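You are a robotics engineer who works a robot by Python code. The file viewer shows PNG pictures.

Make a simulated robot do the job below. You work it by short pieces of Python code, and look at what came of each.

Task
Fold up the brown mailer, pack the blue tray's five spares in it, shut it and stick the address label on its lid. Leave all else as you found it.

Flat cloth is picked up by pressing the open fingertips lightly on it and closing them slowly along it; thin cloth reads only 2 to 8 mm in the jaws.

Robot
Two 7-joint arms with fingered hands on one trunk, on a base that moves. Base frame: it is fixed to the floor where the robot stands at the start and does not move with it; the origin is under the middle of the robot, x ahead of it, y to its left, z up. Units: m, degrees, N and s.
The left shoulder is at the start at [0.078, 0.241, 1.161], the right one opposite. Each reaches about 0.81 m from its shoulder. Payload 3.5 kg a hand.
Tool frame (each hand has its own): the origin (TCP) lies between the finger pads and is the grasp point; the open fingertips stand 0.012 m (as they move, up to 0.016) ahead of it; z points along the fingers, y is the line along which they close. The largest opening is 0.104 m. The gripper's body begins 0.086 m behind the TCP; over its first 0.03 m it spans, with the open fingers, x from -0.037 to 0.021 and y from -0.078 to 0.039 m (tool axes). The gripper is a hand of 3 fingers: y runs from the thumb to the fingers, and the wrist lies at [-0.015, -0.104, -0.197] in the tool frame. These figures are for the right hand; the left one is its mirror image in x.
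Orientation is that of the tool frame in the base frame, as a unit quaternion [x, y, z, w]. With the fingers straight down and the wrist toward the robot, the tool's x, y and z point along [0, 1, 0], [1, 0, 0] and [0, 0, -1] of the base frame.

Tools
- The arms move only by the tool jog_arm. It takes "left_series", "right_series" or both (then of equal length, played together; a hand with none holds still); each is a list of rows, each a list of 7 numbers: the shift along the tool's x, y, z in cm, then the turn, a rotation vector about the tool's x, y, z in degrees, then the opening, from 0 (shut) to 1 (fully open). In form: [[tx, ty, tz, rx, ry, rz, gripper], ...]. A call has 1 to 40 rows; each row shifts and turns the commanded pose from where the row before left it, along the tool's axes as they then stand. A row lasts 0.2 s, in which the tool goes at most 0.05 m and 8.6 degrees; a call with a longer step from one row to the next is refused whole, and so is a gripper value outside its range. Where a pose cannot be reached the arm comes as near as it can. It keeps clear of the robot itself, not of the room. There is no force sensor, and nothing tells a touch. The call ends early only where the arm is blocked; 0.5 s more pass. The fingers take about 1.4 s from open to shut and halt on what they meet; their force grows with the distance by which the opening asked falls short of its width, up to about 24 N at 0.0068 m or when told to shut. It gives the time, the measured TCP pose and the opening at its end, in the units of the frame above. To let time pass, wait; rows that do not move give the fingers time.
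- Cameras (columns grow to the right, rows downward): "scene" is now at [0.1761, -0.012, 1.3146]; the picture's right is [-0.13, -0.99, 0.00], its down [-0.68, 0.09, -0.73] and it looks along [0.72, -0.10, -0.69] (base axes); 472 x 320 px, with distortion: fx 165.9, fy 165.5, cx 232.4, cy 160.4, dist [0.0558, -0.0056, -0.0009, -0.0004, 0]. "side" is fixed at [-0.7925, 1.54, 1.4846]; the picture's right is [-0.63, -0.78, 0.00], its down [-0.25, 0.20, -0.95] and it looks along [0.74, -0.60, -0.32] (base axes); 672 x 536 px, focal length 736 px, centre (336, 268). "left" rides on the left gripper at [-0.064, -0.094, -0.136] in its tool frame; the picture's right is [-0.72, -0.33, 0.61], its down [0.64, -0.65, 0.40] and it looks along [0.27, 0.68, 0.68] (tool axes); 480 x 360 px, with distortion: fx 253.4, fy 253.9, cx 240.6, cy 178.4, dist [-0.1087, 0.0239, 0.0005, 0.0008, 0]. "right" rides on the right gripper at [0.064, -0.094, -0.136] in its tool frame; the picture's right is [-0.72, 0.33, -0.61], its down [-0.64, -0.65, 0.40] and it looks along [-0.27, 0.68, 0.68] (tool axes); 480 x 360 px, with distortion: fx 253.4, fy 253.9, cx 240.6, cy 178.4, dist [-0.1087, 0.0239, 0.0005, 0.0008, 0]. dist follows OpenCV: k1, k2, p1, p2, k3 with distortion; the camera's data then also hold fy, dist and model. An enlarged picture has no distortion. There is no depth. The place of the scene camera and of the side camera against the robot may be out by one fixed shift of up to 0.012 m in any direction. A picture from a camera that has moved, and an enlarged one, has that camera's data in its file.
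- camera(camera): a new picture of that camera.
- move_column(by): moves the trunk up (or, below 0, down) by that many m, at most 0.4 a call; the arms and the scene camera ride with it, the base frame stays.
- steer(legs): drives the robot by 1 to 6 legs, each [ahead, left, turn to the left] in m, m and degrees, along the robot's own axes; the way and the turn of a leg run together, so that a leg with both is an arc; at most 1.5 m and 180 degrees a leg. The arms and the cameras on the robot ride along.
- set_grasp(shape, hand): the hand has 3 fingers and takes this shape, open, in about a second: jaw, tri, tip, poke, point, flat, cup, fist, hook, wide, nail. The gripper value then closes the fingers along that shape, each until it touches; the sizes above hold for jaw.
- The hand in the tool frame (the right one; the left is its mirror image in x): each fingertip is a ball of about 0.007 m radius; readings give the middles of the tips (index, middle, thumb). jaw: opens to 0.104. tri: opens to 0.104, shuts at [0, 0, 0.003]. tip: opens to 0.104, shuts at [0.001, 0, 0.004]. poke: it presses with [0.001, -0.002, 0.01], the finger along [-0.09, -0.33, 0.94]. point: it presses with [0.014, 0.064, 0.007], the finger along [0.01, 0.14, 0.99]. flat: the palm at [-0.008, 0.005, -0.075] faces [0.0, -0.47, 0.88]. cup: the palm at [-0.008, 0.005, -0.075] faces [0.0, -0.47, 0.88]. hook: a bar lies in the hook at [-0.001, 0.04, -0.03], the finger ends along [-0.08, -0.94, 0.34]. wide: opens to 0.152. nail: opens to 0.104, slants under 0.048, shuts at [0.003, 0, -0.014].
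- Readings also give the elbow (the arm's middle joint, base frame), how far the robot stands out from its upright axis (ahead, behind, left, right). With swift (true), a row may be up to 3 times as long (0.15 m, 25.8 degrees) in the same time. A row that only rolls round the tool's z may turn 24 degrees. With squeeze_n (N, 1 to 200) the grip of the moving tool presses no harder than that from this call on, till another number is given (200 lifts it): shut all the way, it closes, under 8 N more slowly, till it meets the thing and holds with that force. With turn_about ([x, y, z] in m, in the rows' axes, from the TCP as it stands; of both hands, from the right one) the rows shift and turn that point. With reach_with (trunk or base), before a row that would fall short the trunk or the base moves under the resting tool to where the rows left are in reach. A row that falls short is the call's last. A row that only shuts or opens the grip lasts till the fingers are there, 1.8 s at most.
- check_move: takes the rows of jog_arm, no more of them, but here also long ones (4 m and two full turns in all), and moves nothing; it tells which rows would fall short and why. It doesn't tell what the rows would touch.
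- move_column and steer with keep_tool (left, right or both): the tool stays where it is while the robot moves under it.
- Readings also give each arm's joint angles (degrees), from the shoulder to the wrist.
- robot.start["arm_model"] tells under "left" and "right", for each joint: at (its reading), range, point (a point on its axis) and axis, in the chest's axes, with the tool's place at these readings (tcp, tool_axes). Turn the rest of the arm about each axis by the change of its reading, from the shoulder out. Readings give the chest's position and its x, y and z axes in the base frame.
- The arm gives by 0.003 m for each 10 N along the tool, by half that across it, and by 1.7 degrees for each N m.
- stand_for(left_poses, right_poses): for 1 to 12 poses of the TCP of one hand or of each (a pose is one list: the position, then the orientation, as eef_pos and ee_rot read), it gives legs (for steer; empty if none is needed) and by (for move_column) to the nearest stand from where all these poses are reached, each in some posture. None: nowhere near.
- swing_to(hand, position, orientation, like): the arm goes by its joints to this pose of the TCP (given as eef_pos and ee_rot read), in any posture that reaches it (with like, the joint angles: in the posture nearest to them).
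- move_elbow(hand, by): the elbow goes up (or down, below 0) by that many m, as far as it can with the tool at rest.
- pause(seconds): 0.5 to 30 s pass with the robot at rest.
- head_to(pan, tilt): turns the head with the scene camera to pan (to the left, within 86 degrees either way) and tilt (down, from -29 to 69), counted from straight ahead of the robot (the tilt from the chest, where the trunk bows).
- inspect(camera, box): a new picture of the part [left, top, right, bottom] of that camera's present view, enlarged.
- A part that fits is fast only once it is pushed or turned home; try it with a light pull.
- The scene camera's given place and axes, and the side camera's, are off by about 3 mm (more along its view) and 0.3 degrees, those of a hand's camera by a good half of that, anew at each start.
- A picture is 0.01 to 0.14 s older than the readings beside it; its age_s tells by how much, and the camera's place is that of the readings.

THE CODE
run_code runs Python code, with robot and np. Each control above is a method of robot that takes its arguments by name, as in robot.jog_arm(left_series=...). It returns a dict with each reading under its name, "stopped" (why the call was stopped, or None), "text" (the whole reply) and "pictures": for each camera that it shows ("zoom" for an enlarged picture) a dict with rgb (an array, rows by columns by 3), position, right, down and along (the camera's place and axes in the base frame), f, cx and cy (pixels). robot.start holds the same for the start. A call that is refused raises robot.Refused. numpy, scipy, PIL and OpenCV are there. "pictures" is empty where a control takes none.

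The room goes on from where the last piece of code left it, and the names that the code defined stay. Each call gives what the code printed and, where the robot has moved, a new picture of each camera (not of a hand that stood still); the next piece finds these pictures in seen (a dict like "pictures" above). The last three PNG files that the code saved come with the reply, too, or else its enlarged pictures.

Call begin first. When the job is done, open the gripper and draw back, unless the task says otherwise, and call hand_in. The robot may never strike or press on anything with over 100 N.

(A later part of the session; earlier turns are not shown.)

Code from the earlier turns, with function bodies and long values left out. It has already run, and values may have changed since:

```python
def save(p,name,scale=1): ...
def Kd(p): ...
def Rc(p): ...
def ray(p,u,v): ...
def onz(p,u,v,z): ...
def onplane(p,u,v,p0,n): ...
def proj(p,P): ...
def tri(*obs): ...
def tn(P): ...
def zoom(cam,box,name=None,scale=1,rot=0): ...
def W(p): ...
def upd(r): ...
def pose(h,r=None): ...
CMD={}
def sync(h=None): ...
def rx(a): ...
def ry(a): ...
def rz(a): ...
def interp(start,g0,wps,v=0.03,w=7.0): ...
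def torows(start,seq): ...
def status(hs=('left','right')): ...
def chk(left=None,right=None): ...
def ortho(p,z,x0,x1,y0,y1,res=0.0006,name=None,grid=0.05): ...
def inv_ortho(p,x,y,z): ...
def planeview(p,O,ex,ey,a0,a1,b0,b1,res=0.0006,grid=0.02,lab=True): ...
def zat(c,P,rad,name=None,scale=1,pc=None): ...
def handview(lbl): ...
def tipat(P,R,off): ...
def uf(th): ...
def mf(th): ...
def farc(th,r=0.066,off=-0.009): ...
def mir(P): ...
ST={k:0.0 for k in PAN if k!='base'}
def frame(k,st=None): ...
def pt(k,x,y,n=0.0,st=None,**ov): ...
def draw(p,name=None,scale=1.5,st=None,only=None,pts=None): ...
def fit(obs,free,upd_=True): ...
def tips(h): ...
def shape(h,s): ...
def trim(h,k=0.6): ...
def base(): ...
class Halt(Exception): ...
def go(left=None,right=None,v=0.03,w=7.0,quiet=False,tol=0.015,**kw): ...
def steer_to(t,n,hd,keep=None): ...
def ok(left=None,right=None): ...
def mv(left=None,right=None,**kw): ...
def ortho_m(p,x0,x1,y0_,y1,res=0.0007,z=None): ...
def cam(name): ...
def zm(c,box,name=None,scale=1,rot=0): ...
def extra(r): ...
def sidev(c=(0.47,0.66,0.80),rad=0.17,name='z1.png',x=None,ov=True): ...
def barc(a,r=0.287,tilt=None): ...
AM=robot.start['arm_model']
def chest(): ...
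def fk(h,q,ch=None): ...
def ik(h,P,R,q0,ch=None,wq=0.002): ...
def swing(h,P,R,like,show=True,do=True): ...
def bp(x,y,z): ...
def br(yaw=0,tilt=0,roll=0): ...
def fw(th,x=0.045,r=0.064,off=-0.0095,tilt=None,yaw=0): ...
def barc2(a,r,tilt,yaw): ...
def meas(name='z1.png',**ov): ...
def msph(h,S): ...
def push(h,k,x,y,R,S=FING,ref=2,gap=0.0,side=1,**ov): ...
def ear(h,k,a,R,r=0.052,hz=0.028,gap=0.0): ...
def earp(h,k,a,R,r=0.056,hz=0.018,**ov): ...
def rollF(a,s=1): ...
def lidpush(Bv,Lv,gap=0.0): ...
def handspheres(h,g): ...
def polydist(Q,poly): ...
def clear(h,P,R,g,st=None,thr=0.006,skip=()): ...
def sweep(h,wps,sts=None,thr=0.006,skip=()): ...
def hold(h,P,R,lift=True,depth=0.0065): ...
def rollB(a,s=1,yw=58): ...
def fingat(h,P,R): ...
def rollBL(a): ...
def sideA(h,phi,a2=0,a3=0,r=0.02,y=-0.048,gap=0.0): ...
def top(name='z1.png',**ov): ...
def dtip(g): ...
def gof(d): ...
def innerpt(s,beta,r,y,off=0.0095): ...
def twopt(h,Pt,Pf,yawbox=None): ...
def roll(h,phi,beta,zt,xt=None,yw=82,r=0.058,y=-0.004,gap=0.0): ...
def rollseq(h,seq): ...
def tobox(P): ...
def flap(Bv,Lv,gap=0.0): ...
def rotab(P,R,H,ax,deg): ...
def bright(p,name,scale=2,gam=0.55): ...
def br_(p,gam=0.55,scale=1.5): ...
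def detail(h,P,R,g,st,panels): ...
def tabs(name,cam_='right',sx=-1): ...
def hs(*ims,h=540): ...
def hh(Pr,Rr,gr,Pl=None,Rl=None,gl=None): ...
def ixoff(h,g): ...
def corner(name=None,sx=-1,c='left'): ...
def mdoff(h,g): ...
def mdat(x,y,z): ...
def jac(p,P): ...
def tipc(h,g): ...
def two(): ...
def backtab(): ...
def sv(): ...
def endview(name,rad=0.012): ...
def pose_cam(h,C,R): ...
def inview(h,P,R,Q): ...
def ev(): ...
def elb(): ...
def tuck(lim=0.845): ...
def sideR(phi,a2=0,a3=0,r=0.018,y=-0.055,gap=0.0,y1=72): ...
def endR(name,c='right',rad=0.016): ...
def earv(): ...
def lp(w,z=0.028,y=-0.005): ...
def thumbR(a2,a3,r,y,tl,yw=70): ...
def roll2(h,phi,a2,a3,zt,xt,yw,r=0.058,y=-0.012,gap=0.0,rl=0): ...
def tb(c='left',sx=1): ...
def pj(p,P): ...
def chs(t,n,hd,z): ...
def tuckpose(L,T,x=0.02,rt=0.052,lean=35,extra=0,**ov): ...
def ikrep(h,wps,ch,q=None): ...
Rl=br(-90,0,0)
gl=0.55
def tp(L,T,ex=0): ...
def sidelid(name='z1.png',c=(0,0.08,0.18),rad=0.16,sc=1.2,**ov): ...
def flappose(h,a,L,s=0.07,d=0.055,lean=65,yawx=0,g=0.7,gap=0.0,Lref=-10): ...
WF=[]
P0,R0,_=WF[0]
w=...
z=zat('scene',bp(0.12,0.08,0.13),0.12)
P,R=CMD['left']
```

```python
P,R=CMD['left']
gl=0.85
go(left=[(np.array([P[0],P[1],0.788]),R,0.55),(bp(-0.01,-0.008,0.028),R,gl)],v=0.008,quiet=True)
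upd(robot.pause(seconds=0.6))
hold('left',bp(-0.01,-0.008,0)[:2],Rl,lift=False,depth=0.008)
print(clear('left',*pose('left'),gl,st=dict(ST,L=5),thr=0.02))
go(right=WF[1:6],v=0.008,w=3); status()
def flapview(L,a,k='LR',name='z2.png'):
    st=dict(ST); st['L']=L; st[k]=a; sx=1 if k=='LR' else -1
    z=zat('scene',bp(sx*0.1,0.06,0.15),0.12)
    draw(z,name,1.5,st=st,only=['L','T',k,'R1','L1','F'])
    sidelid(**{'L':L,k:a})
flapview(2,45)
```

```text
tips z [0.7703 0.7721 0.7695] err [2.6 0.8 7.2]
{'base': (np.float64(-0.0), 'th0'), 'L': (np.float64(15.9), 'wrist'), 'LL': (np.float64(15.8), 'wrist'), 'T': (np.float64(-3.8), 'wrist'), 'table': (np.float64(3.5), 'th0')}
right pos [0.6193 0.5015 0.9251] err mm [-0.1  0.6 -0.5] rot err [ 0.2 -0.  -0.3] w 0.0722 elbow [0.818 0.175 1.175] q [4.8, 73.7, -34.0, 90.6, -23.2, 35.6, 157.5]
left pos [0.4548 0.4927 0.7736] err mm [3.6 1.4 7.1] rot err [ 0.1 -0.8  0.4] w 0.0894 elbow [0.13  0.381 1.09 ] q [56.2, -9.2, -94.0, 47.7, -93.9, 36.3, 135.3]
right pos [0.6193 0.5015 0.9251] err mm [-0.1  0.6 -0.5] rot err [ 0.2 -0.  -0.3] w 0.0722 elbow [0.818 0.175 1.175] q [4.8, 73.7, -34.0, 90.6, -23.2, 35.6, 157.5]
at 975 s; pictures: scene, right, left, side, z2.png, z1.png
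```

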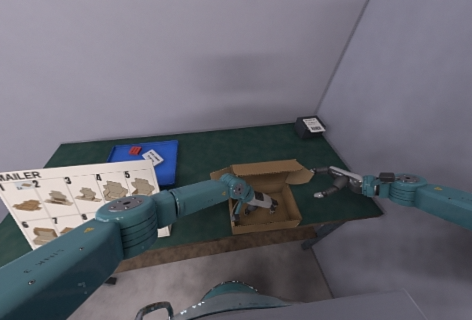

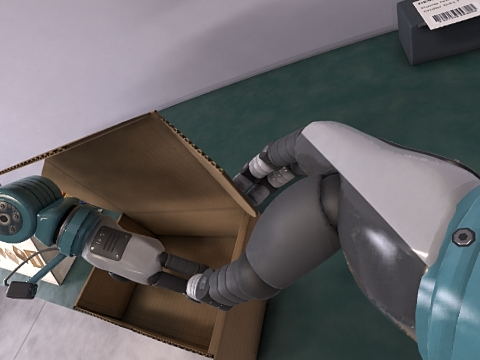

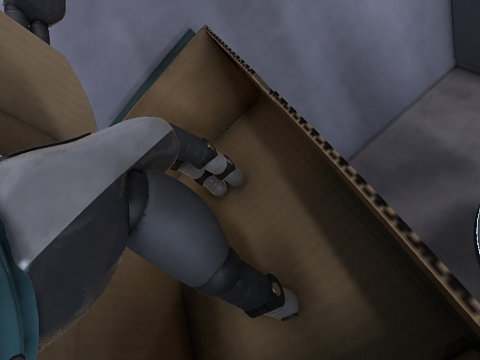

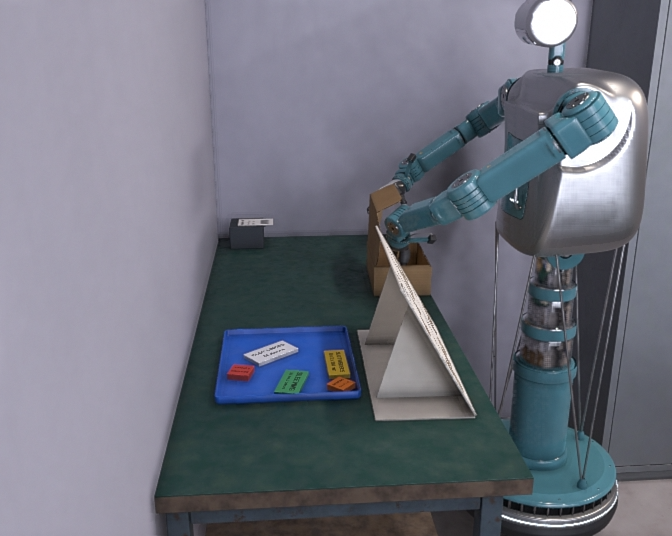

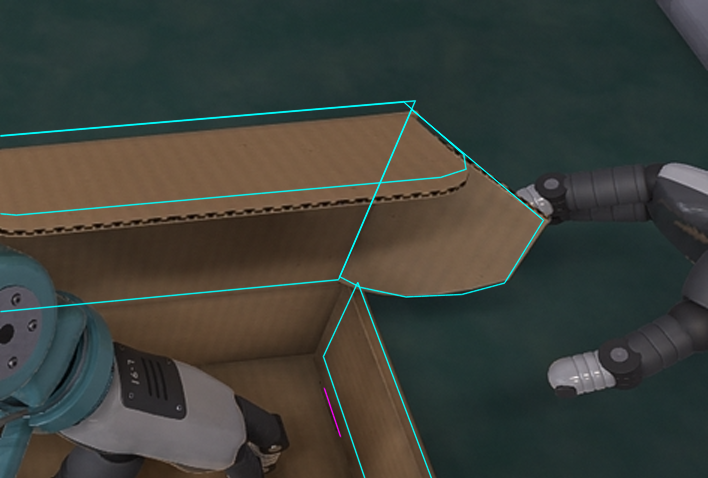

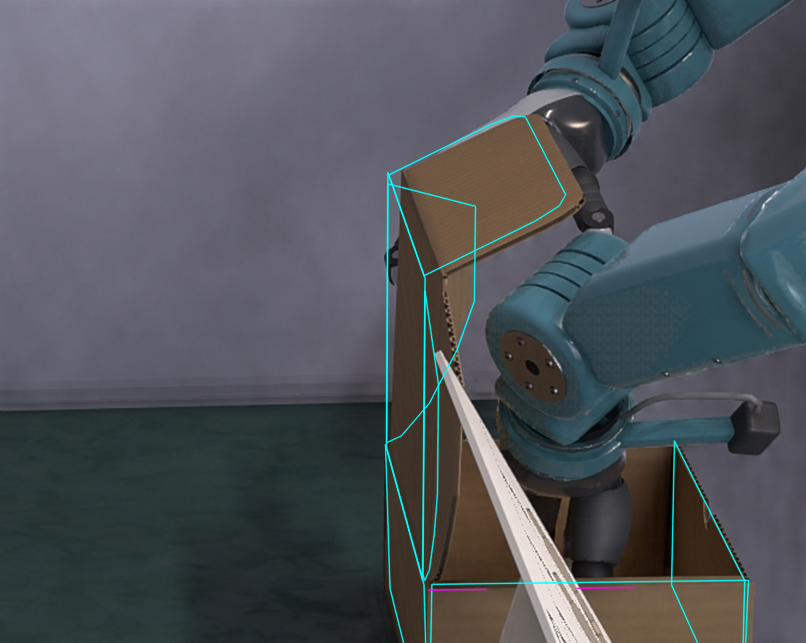

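```python
assert ok(right=WF[6:10])
go(right=WF[6:8],v=0.008,w=3); 
go(right=WF[8:10],v=0.008,w=3); status()
flapview(-17,105)
```

```text
right pos [0.595  0.4882 0.9286] err mm [-0.4  1.   0.4] rot err [-0.1 -0.2 -0.4] w 0.0719 elbow [0.825 0.164 1.186] q [-3.7, 77.1, -30.7, 101.2, -17.1, 23.6, 153.6]
right pos [0.5608 0.5045 0.9411] err mm [ 0.5 -0.8  1.2] rot err [ 0.2  0.3 -0.4] w 0.0724 elbow [0.825 0.167 1.189] q [-1.9, 77.8, -34.1, 113.8, -15.9, 2.0, 156.6]
left pos [0.4543 0.4925 0.7738] err mm [3.1 1.2 7.3] rot err [ 0.1 -0.7  0.4] w 0.0913 elbow [0.131 0.381 1.088] q [56.2, -9.2, -94.0, 47.7, -93.9, 36.4, 135.3]
right pos [0.5608 0.5045 0.9411] err mm [ 0.5 -0.8  1.2] rot err [ 0.2  0.3 -0.4] w 0.0724 elbow [0.825 0.167 1.189] q [-1.9, 77.8, -34.1, 113.8, -15.9, 2.0, 156.6]
at 978 s; pictures: scene, right, side, z2.png, z1.png
```

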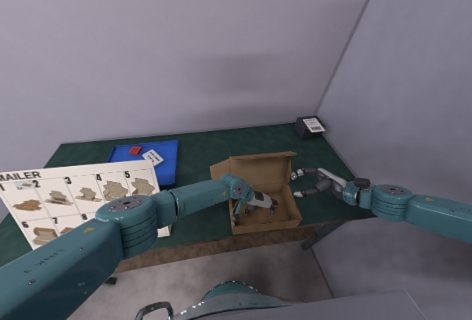

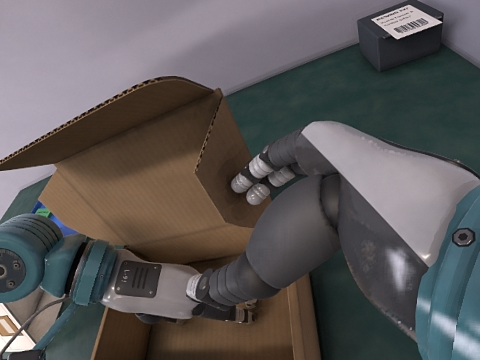

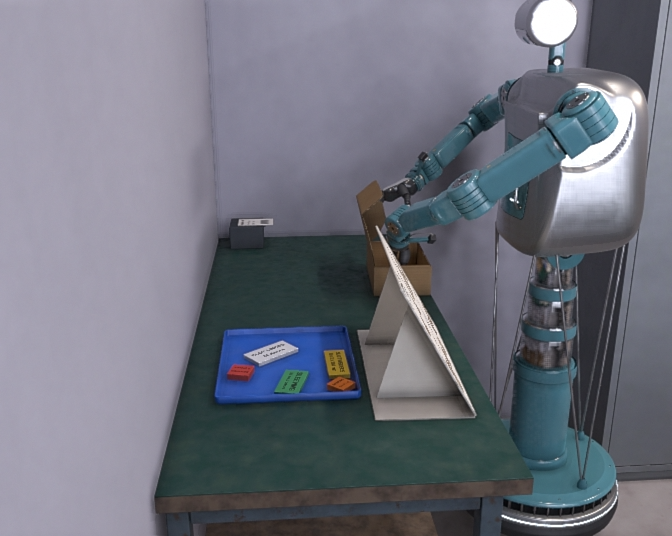

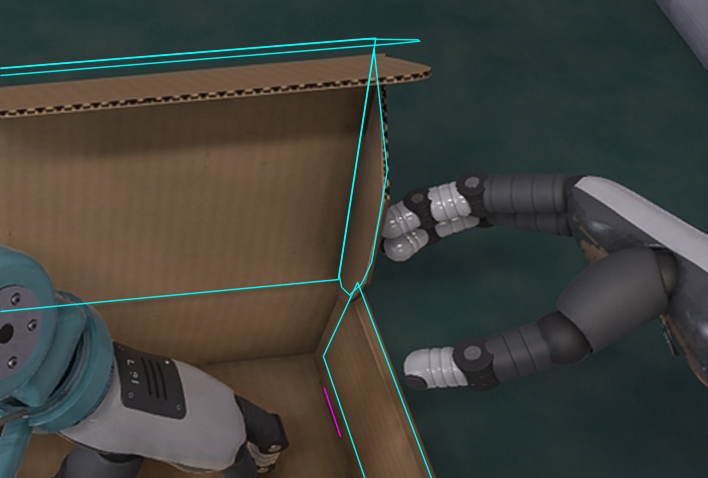

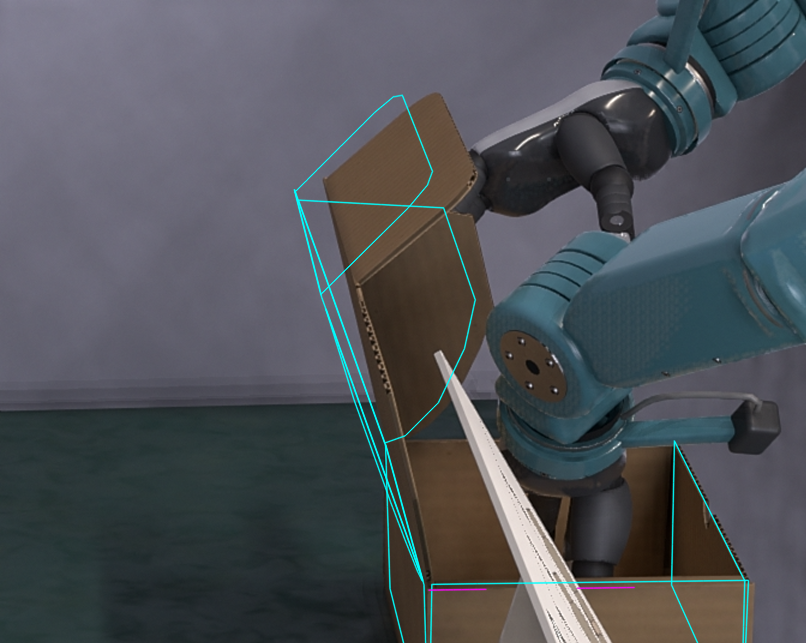

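```python
W2=[flappose('right',a,L,yawx=yx)[:2]+(0.7,) for a,L,yx in [(113,-17,-17),(122,-21,-20)]]
assert ok(right=W2)
go(right=W2,v=0.005,w=3); status()
flapview(-19,122)
pr=cam('right'); draw(pr,'z3.png',2,st=dict(ST,L=-19,LR=122),only=['L','T','LR'])
```

```text
right pos [0.5397 0.516  0.9399] err mm [ 0.2 -0.4 -0.1] rot err [ 0.4  0.1 -0.5] w 0.0731 elbow [0.821 0.172 1.172] q [2.4, 74.5, -38.0, 119.3, -4.7, -11.7, 145.2]
left pos [0.4544 0.4924 0.7738] err mm [3.2 1.1 7.3] rot err [ 0.1 -0.7  0.4] w 0.0913 elbow [0.129 0.384 1.089] q [56.5, -9.0, -94.2, 48.4, -94.1, 36.4, 136.0]
right pos [0.5397 0.516  0.9399] err mm [ 0.2 -0.4 -0.1] rot err [ 0.4  0.1 -0.5] w 0.0731 elbow [0.821 0.172 1.172] q [2.4, 74.5, -38.0, 119.3, -4.7, -11.7, 145.2]
at 980 s; pictures: scene, right, side, z2.png, z1.png, z3.png
```

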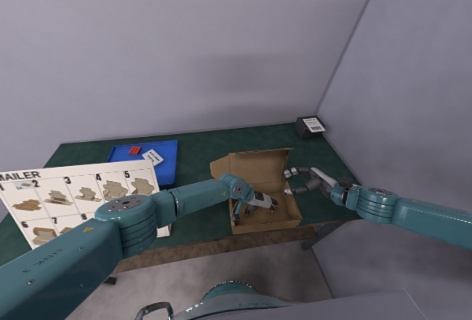

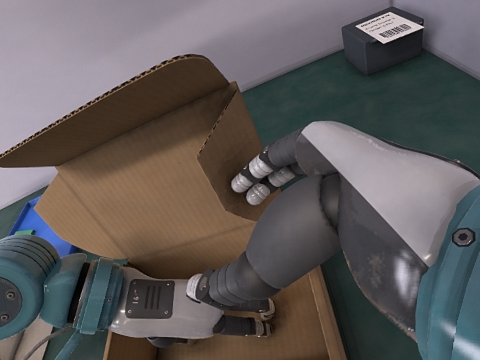

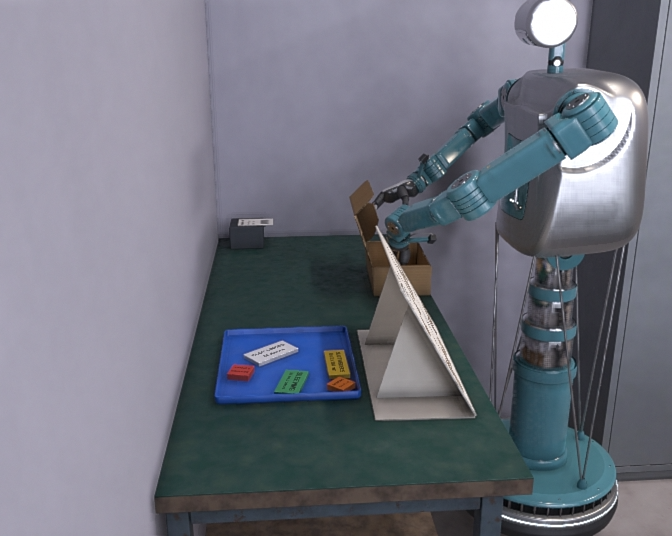

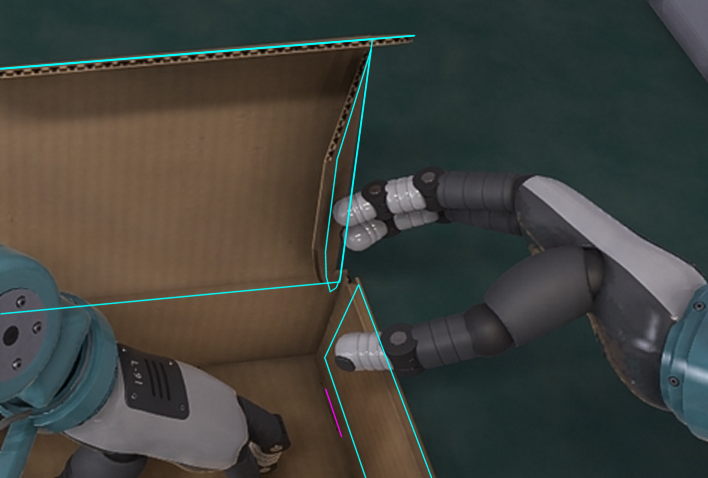

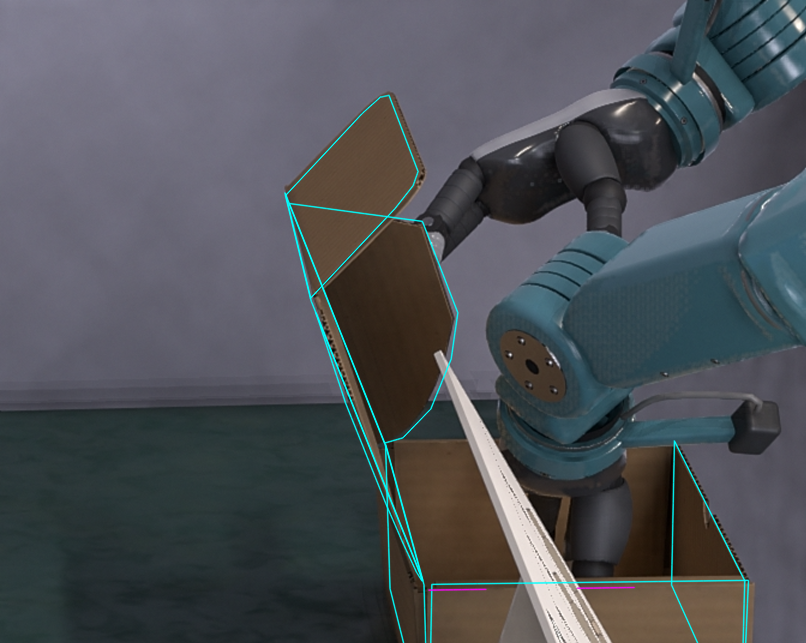

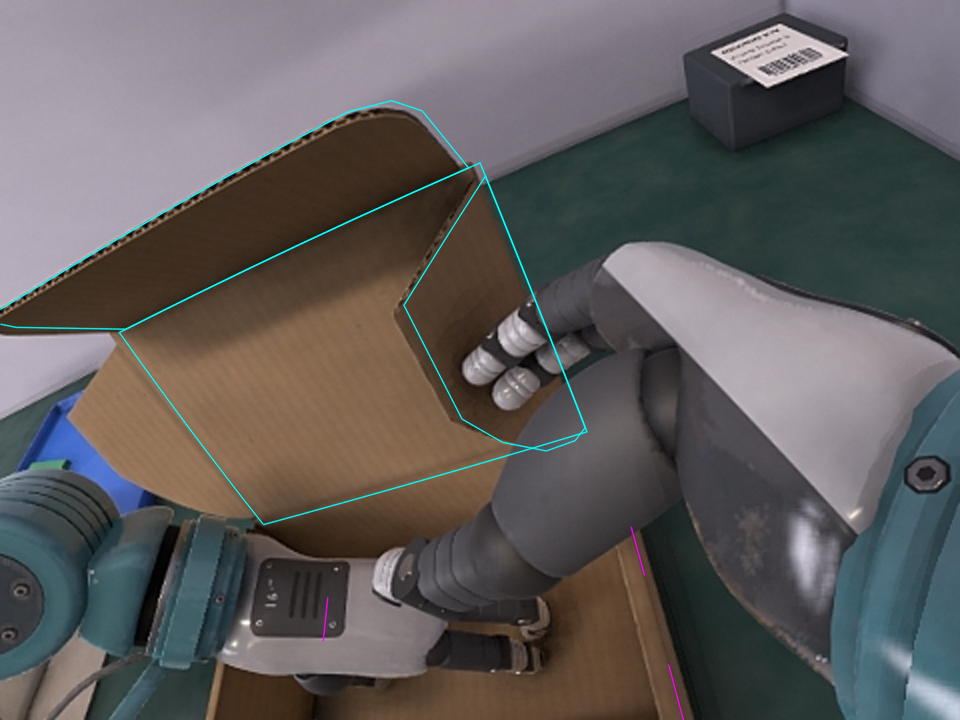

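```python
W3=[flappose('right',a,L,yawx=yx)[:2]+(0.7,) for a,L,yx in [(128,-23.5,-22)]]
go(right=W3,v=0.003,w=3,quiet=True)
pr=cam('right'); draw(pr,'z3.png',2,st=dict(ST,L=-22,LR=128),only=['L','T','LR'])
W4=[flappose('right',a,L,yawx=yx)[:2]+(0.7,) for a,L,yx in [(115,-20,-17),(100,-16,-12),(85,-14,-8),(75,-14,-8)]]
assert ok(right=W4)
go(right=W4,v=0.008,w=4); upd(robot.pause(seconds=1.0))
flapview(-18,92)
```

```text
right pos [0.5922 0.5051 0.9374] err mm [-1.1 -0.   0.8] rot err [ 0.3 -0.  -0.2] w 0.0731 elbow [0.829 0.175 1.203] q [7.6, 80.1, -43.1, 103.9, -5.8, 17.3, 146.7]
at 985 s; pictures: scene, right, side, z3.png, z2.png, z1.png
```

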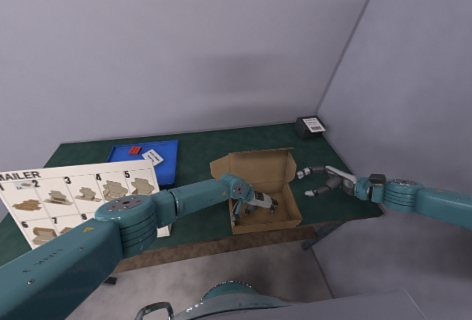

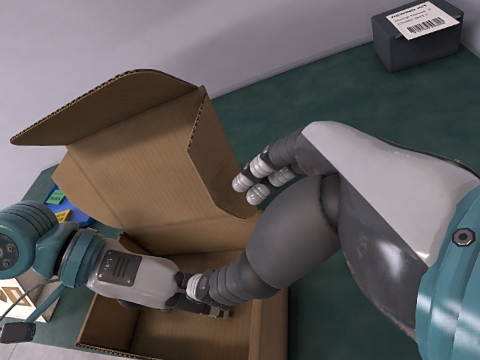

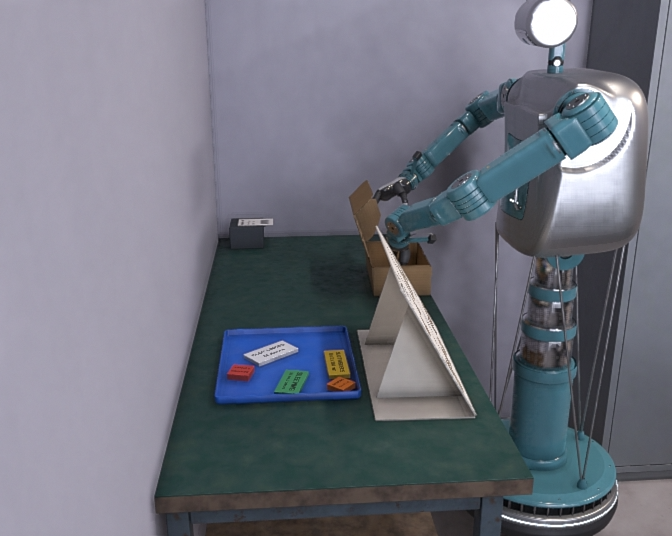

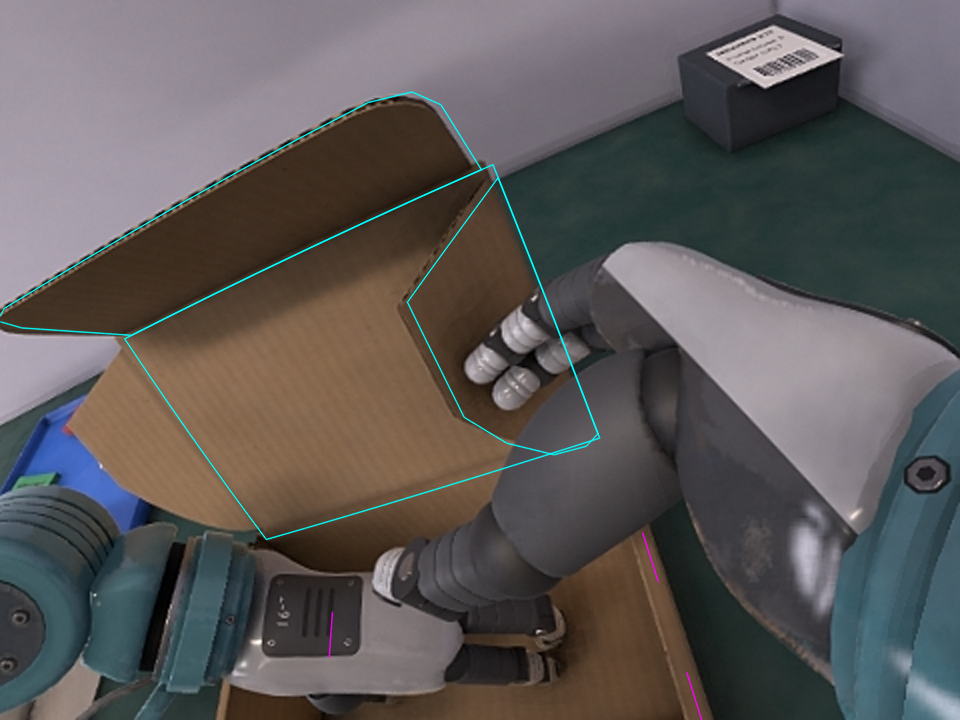

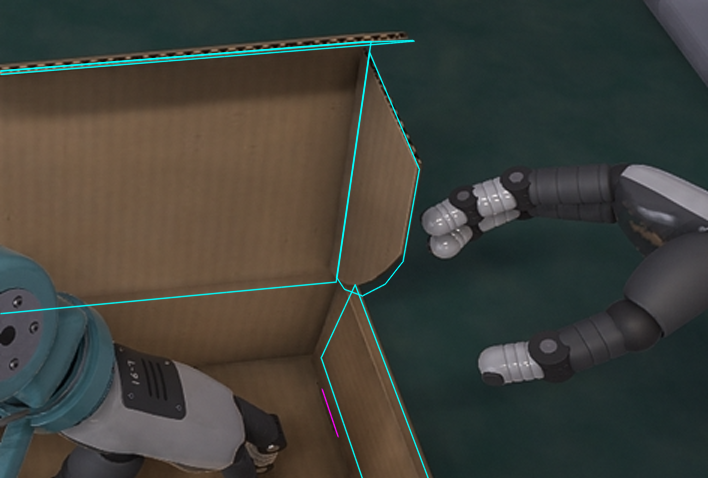

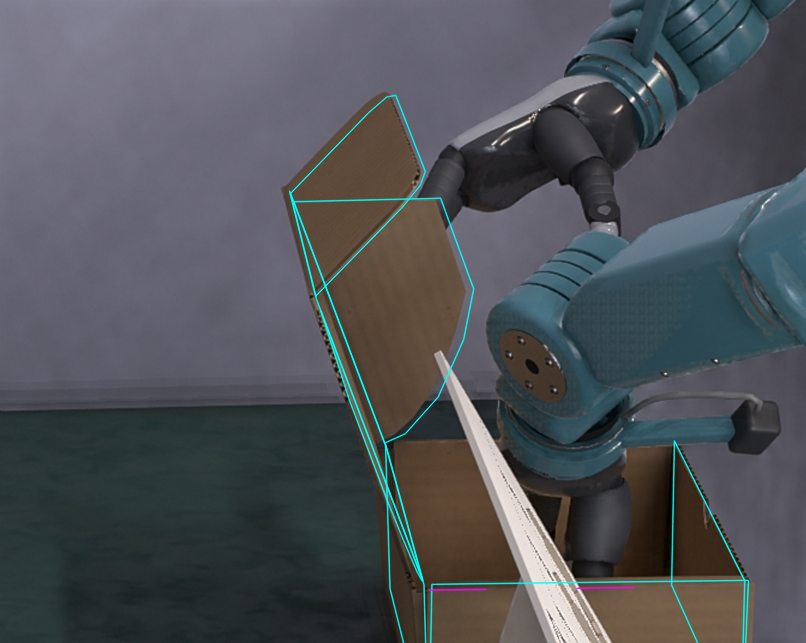

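```python
ST.update(L=-19.5,LR=91)
za=zat('right',pt('LR',0.14,0.25).reshape(3),0.085)
zb=zat('scene',pt('LR',0.14,0.24).reshape(3),0.075)
draw(za,'z1.png',2,only=['L','T','LR','R1','R2']); draw(zb,'z2.png',2,only=['L','T','LR','R1','R2'])
zc=zat('scene',bp(0,0.0,0.1),0.19); draw(zc,'z3.png',2)
```

```text
at 985 s; pictures: z1.png, z2.png, z3.png
```

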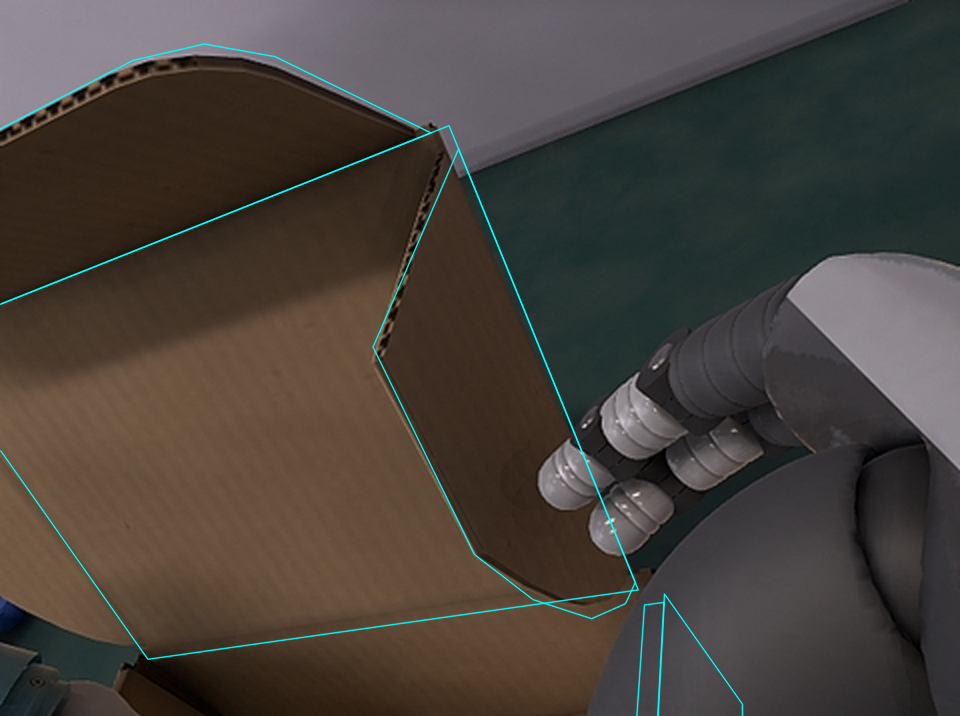

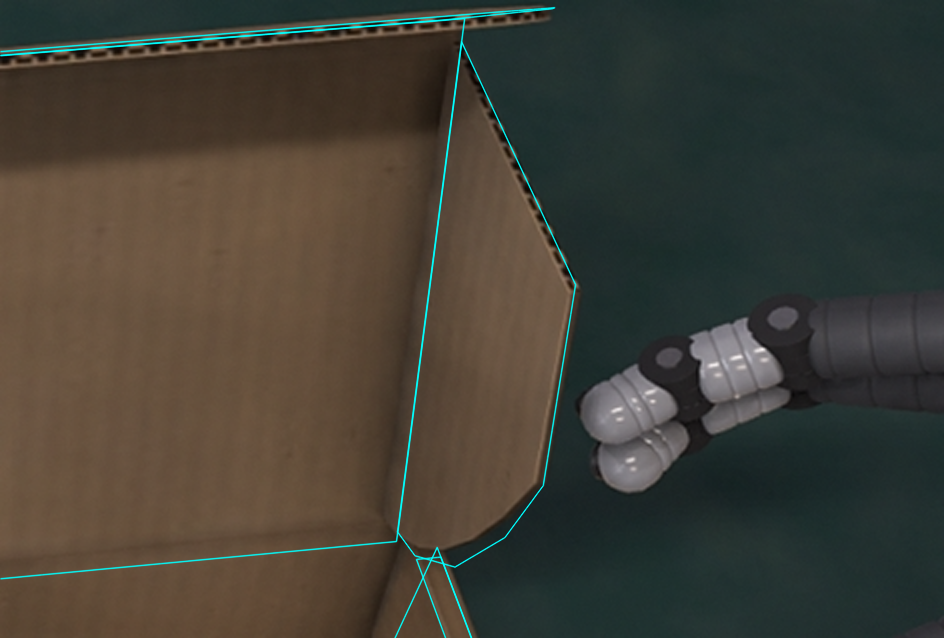

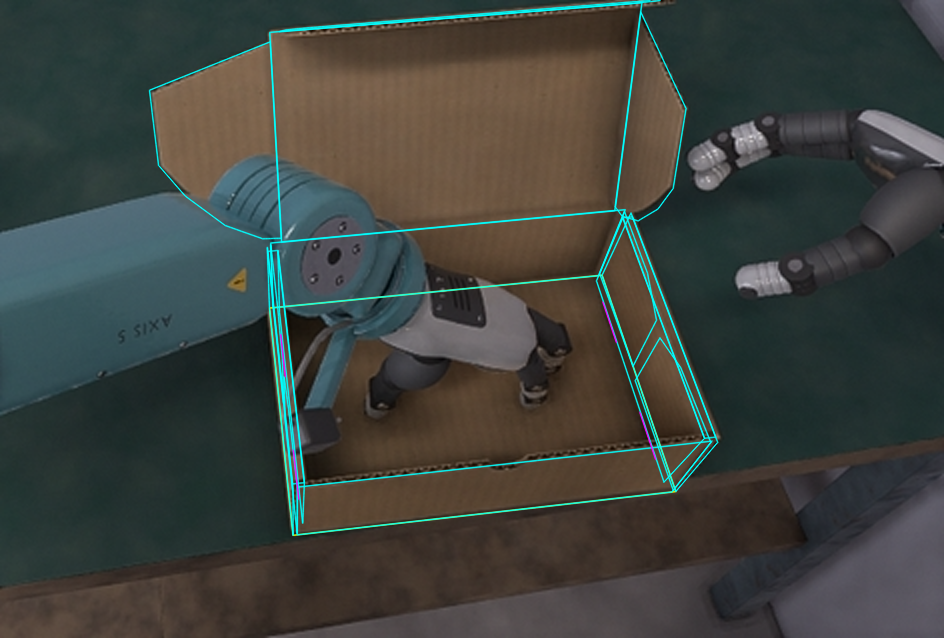

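```python
W3=[flappose('right',a,L,yawx=yx)[:2]+(0.7,) for a,L,yx in [(85,-19,-8),(100,-19.5,-12),(113,-20,-17),(123,-22,-20),(132,-25.5,-23)]]
assert ok(right=W3)
go(right=W3,v=0.006,w=4,quiet=True)
pr=cam('right'); draw(pr,'z3.png',2,st=dict(ST,L=-24,LR=132),only=['L','T','LR'])
W4=[flappose('right',a,L,yawx=yx)[:2]+(0.7,) for a,L,yx in [(115,-21,-17),(100,-18,-12),(85,-16,-8),(75,-14,-8)]]
go(right=W4,v=0.008,w=4); upd(robot.pause(seconds=1.0))
ST.update(L=-20,LR=93)
za=zat('right',pt('LR',0.14,0.25).reshape(3),0.085)
zb=zat('scene',pt('LR',0.14,0.24).reshape(3),0.075)
draw(za,'z1.png',2,only=['L','T','LR','R1','R2']); draw(zb,'z2.png',2,only=['L','T','LR','R1','R2'])
```

```text
right pos [0.5926 0.5061 0.9372] err mm [-0.7  1.   0.6] rot err [ 0.2  0.2 -0. ] w 0.0726 elbow [0.829 0.178 1.202] q [10.4, 80.4, -46.1, 103.6, -4.7, 17.5, 146.1]
at 992 s; pictures: scene, side, z3.png, z1.png, z2.png
```

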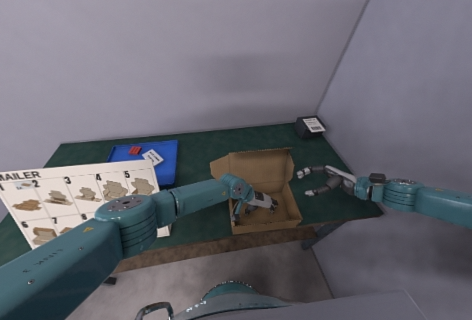

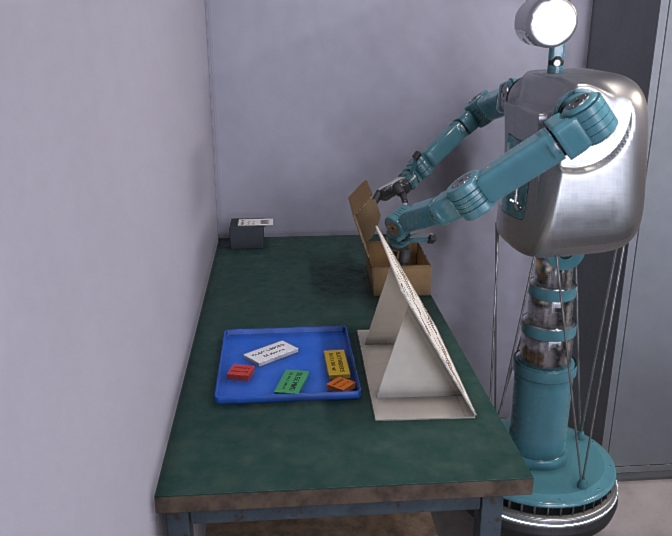

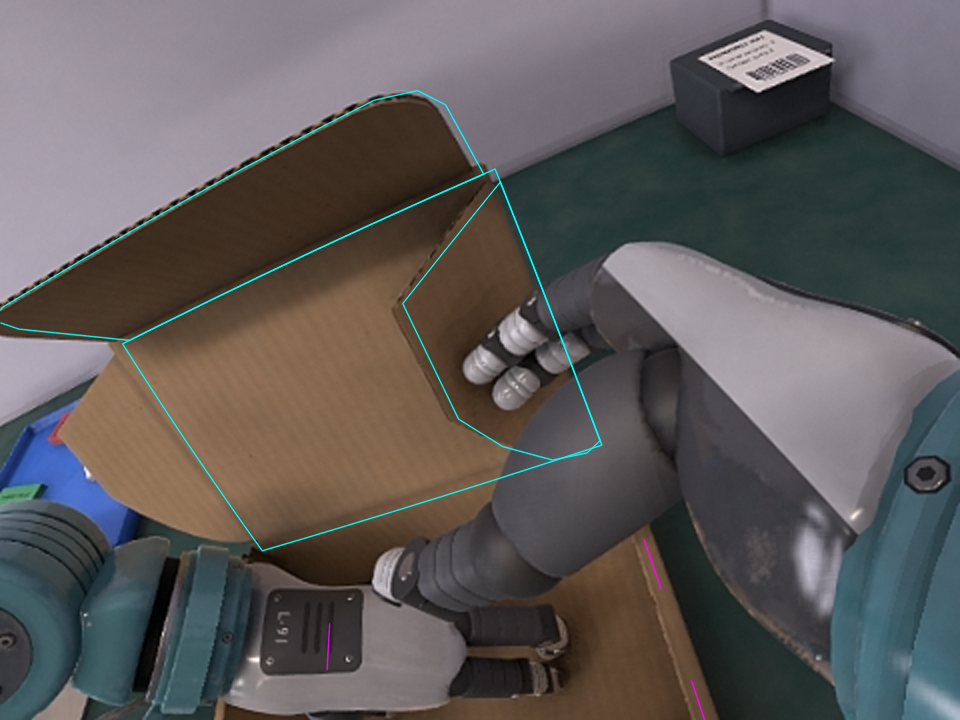

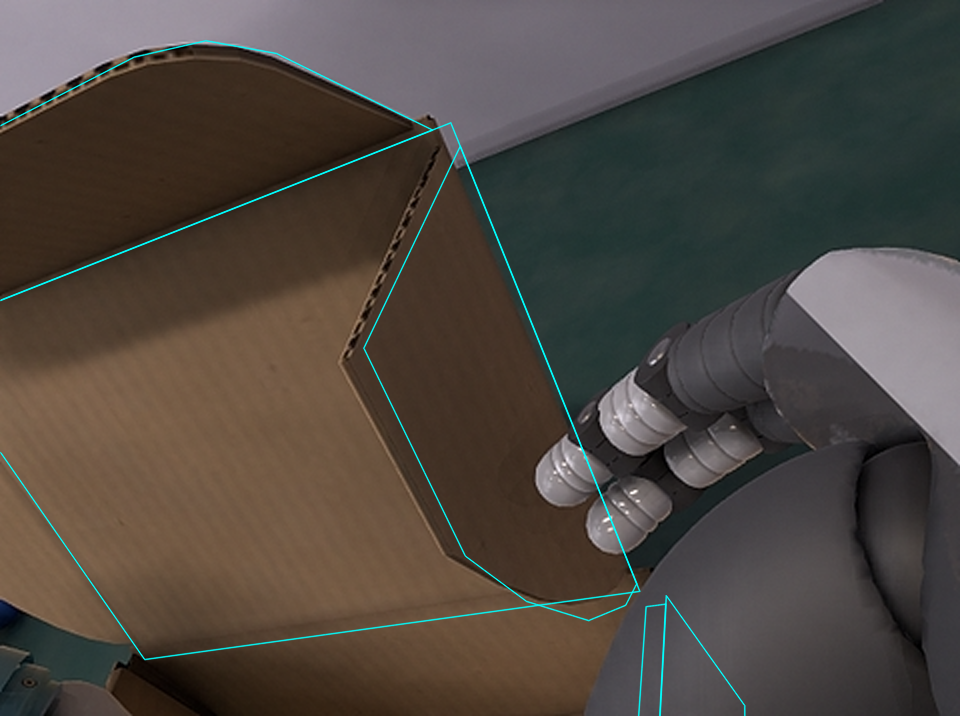

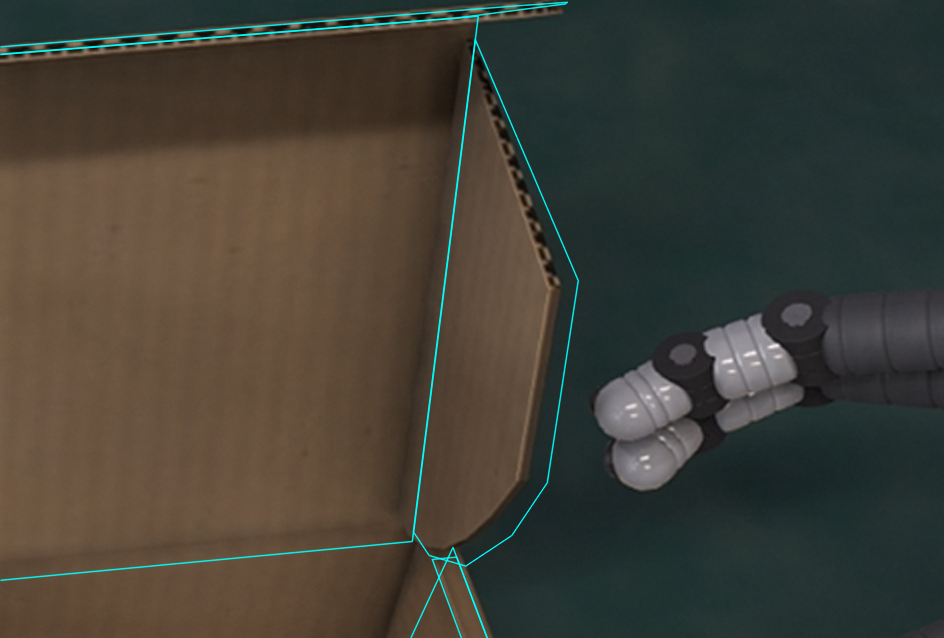

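```python
ST.update(LR=94.5); ST['x']-=0.0015
print(AM['left']['at'],AM['left']['range'])
schedL=[(0,-20,0.012,0),(0,-20,0,0),(8,-13,0,0),(18,-6,0,0),(30,1,0,0),(45,4,0,0),(60,4,0,0),(75,1,0,-4),(90,-5,0,-8),(103,-12,0,-13),(113,-17,0,-17),(122,-21,0,-20),(129,-24,0,-22)]
gp=0.7; Rp=br(25,0,0); Pp=bp(0.015,-0.003,0.015)
print(clear('right',Pp,Rp,gp,thr=0.02),clear('right',Pp,Rp,gp,st=dict(ST,L=6),thr=0.02))
WL=[]
for a,L,gap,yx in schedL:
    P,R,st=flappose('left',a,L,gap=gap,yawx=yx,lean=52)
    WL.append((P,R,0.7))
    c=clear('left',P,R,0.7,st=st,thr=0.04)
    print(a,L,np.round(tobox(P),3),{k:(float(v[0]),v[1]) for k,v in c.items() if k in('LL','sign') or v[0]<15},hh(Pp,Rp,gp,P,R,0.7))
q=ikrep('left',WL[::3],None,q=np.array([23,34,0,63,97,-76,-3.]))
```

```text
[29.15, 13.92, -10.5, 129.81, 10.53, -109.75, 17.93] [[-66.0, 170.0], [-23.0, 147.0], [-147.0, 147.0], [2.0, 144.0], [-164.0, 164.0], [-115.0, 115.0], [-172.0, 172.0]]
{'base': (np.float64(0.2), 'md0'), 'B': (np.float64(14.4), 'md2'), 'table': (np.float64(3.7), 'md0')} {'base': (np.float64(0.2), 'md0'), 'B': (np.float64(14.4), 'md2'), 'table': (np.float64(3.7), 'md0')}
0 -20 [-0.166  0.085  0.152] {'LL': (6.2, 'ix1'), 'sign': (22.2, 'cuff')} (151.4, 'palm', 'th0')
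0 -20 [-0.166  0.074  0.157] {'LL': (-5.1, 'ix1'), 'sign': (28.9, 'cuff')} (151.5, 'palm', 'th0')
8 -13 [-0.167  0.059  0.163] {'LL': (-1.8, 'ix0'), 'sign': (39.2, 'cuff')} (153.6, 'palm', 'th0')
18 -6 [-0.166  0.041  0.166] {'LL': (-1.7, 'ix0')} (155.1, 'palm', 'th0')
30 1 [-0.164  0.021  0.167] {'LL': (-1.6, 'ix0')} (149.9, 'palm', 'ix0')
45 4 [-0.158  0.006  0.165] {'LL': (-1.3, 'ix0')} (140.3, 'palm', 'ix0')
60 4 [-0.149 -0.005  0.165] {'LL': (-1.0, 'ix0')} (130.4, 'palm', 'ix0')
75 1 [-0.135 -0.009  0.167] {'LL': (-0.8, 'ix0')} (119.0, 'cam', 'th0')
90 -5 [-0.119 -0.007  0.173] {'LL': (-0.5, 'ix0')} (105.2, 'cam', 'th0')
103 -12 [-0.102  0.002  0.178] {'LL': (-0.3, 'ix0')} (96.6, 'cam', 'th0')
113 -17 [-0.089  0.011  0.18 ] {'LL': (-0.1, 'ix0')} (84.8, 'palm', 'th0')
122 -21 [-0.078  0.019  0.181] {'LL': (0.0, 'ix0')} (74.6, 'palm', 'th0')
129 -24 [-0.07   0.027  0.181] {'LL': (0.1, 'ix0')} (67.9, 'palm', 'th0')
   [ 19   3 -17  94  39 -65  37] 0.0025 elb [0.049 0.255 0.986] wr [0.13  0.517 1.041]
   [ 12   4 -17 106  36 -69  41] 0.0003 elb [0.042 0.219 0.976] wr [0.128 0.473 1.056]
   [  5   3 -20 115  31 -69  44] 0.0003 elb [0.047 0.178 0.969] wr [0.144 0.426 1.054]
   [  1  -9 -27 117   4 -69  56] 0.0009 elb [0.117 0.156 0.974] wr [0.217 0.397 1.074]
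   [  2 -18 -30 109 -13 -66  64] 0.0006 elb [0.164 0.161 0.988] wr [0.273 0.401 1.081]
at 992 s; pictures: none, as the robot has not moved
```

```python
P,R=CMD['right']
wr=[(P+np.array([0.03,-0.02,0.0]),R,0.7),(np.array([0.62,0.46,0.94]),br(45,20,-15),0.7),(np.array([0.60,0.46,0.93]),br(35,5,0),0.7)]
print(sweep('right',wr)); ikrep('right',wr,None)
P,R=CMD['left']
wl=[(np.array([P[0],P[1],0.79]),R,0.85),(bp(-0.02,-0.025,0.05),R,0.7),(bp(-0.03,-0.03,0.115),R,0.7)]
print(sweep('left',wl)); ikrep('left',wl,None)
print(ok(left=wl),ok(right=wr))
```

```text
sweep right {}
{}
   [  3  85 -43 102   9  23 133] 0.0017 elb [0.834 0.171 1.225] wr [0.788 0.369 1.032]
   [  7  97 -54 130 -60 -19 113] 0.0042 elb [0.838 0.167 1.285] wr [0.706 0.315 1.087]
   [ 19  89 -50 129  45 -25  28] 0.0114 elb [0.837 0.176 1.248] wr [0.679 0.367 1.117]
sweep left {'base': (-0.0, 'md0', 0), 'table': (3.5, 'md0', 0)}
{'base': (-0.0, 'md0', 0), 'table': (3.5, 'md0', 0)}
   [ 59  -7 -95  54 -96  38 141] 0.0005 elb [0.119 0.39  1.096] wr [0.347 0.51  0.987]
   [  61   -1  -97   67 -103   38  153] 0.001 elb [0.089 0.401 1.103] wr [0.335 0.493 1.007]
   [  68    4  -95   82 -106   44  164] 0.0007 elb [0.061 0.42  1.133] wr [0.325 0.489 1.072]
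True True
at 992 s; pictures: scene, side
```

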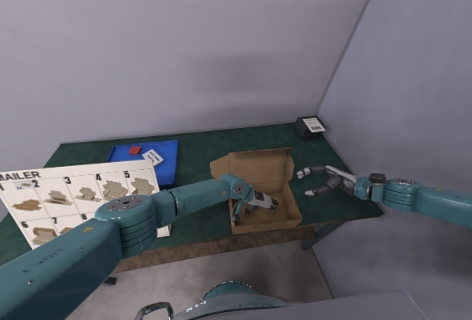

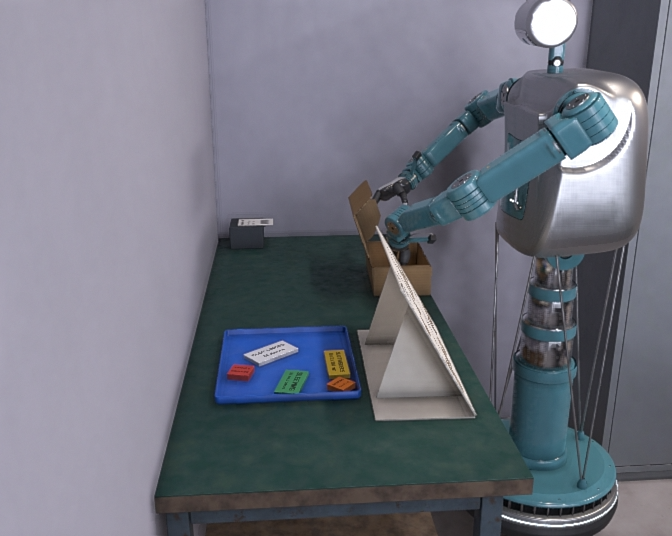

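```python
go(right=wr,v=0.02,w=5)
r=upd(robot.move_elbow(hand='right',by=-0.2)); status(('right',))
go(left=wl[:1],v=0.004,quiet=True); go(left=wl[1:],v=0.015)
zc=zat('scene',bp(0,0.0,0.1),0.19); draw(zc,'z3.png',2)
tabs('z1.png'); save(tb(),'z2.png')
```

```text
right pos [0.5999 0.4606 0.9303] err mm [-0.1  0.6  0.3] rot err [-0.2 -0.  -0.3] w 0.0726 elbow [0.815 0.254 1.336] q [-40.3, 112.6, -3.6, 128.9, 165.0, 16.7, -78.7]
right pos [0.5997 0.4609 0.9307] err mm [-0.3  0.9  0.7] rot err [-0.2 -0.  -0.3] w 0.0726 elbow [0.815 0.252 1.335] q [-40.2, 112.7, -3.5, 128.9, 165.0, 16.7, -78.7]
left pos [0.4297 0.4695 0.8746] err mm [ 0.7 -0.5  0.1] rot err [ 0.  -0.   0.3] w 0.072 elbow [0.057 0.417 1.121] q [65.1, 4.2, -91.7, 81.8, -109.1, 46.5, 164.0]
at 1002 s; pictures: scene, right, left, side, z3.png, z1.png, z2.png
```

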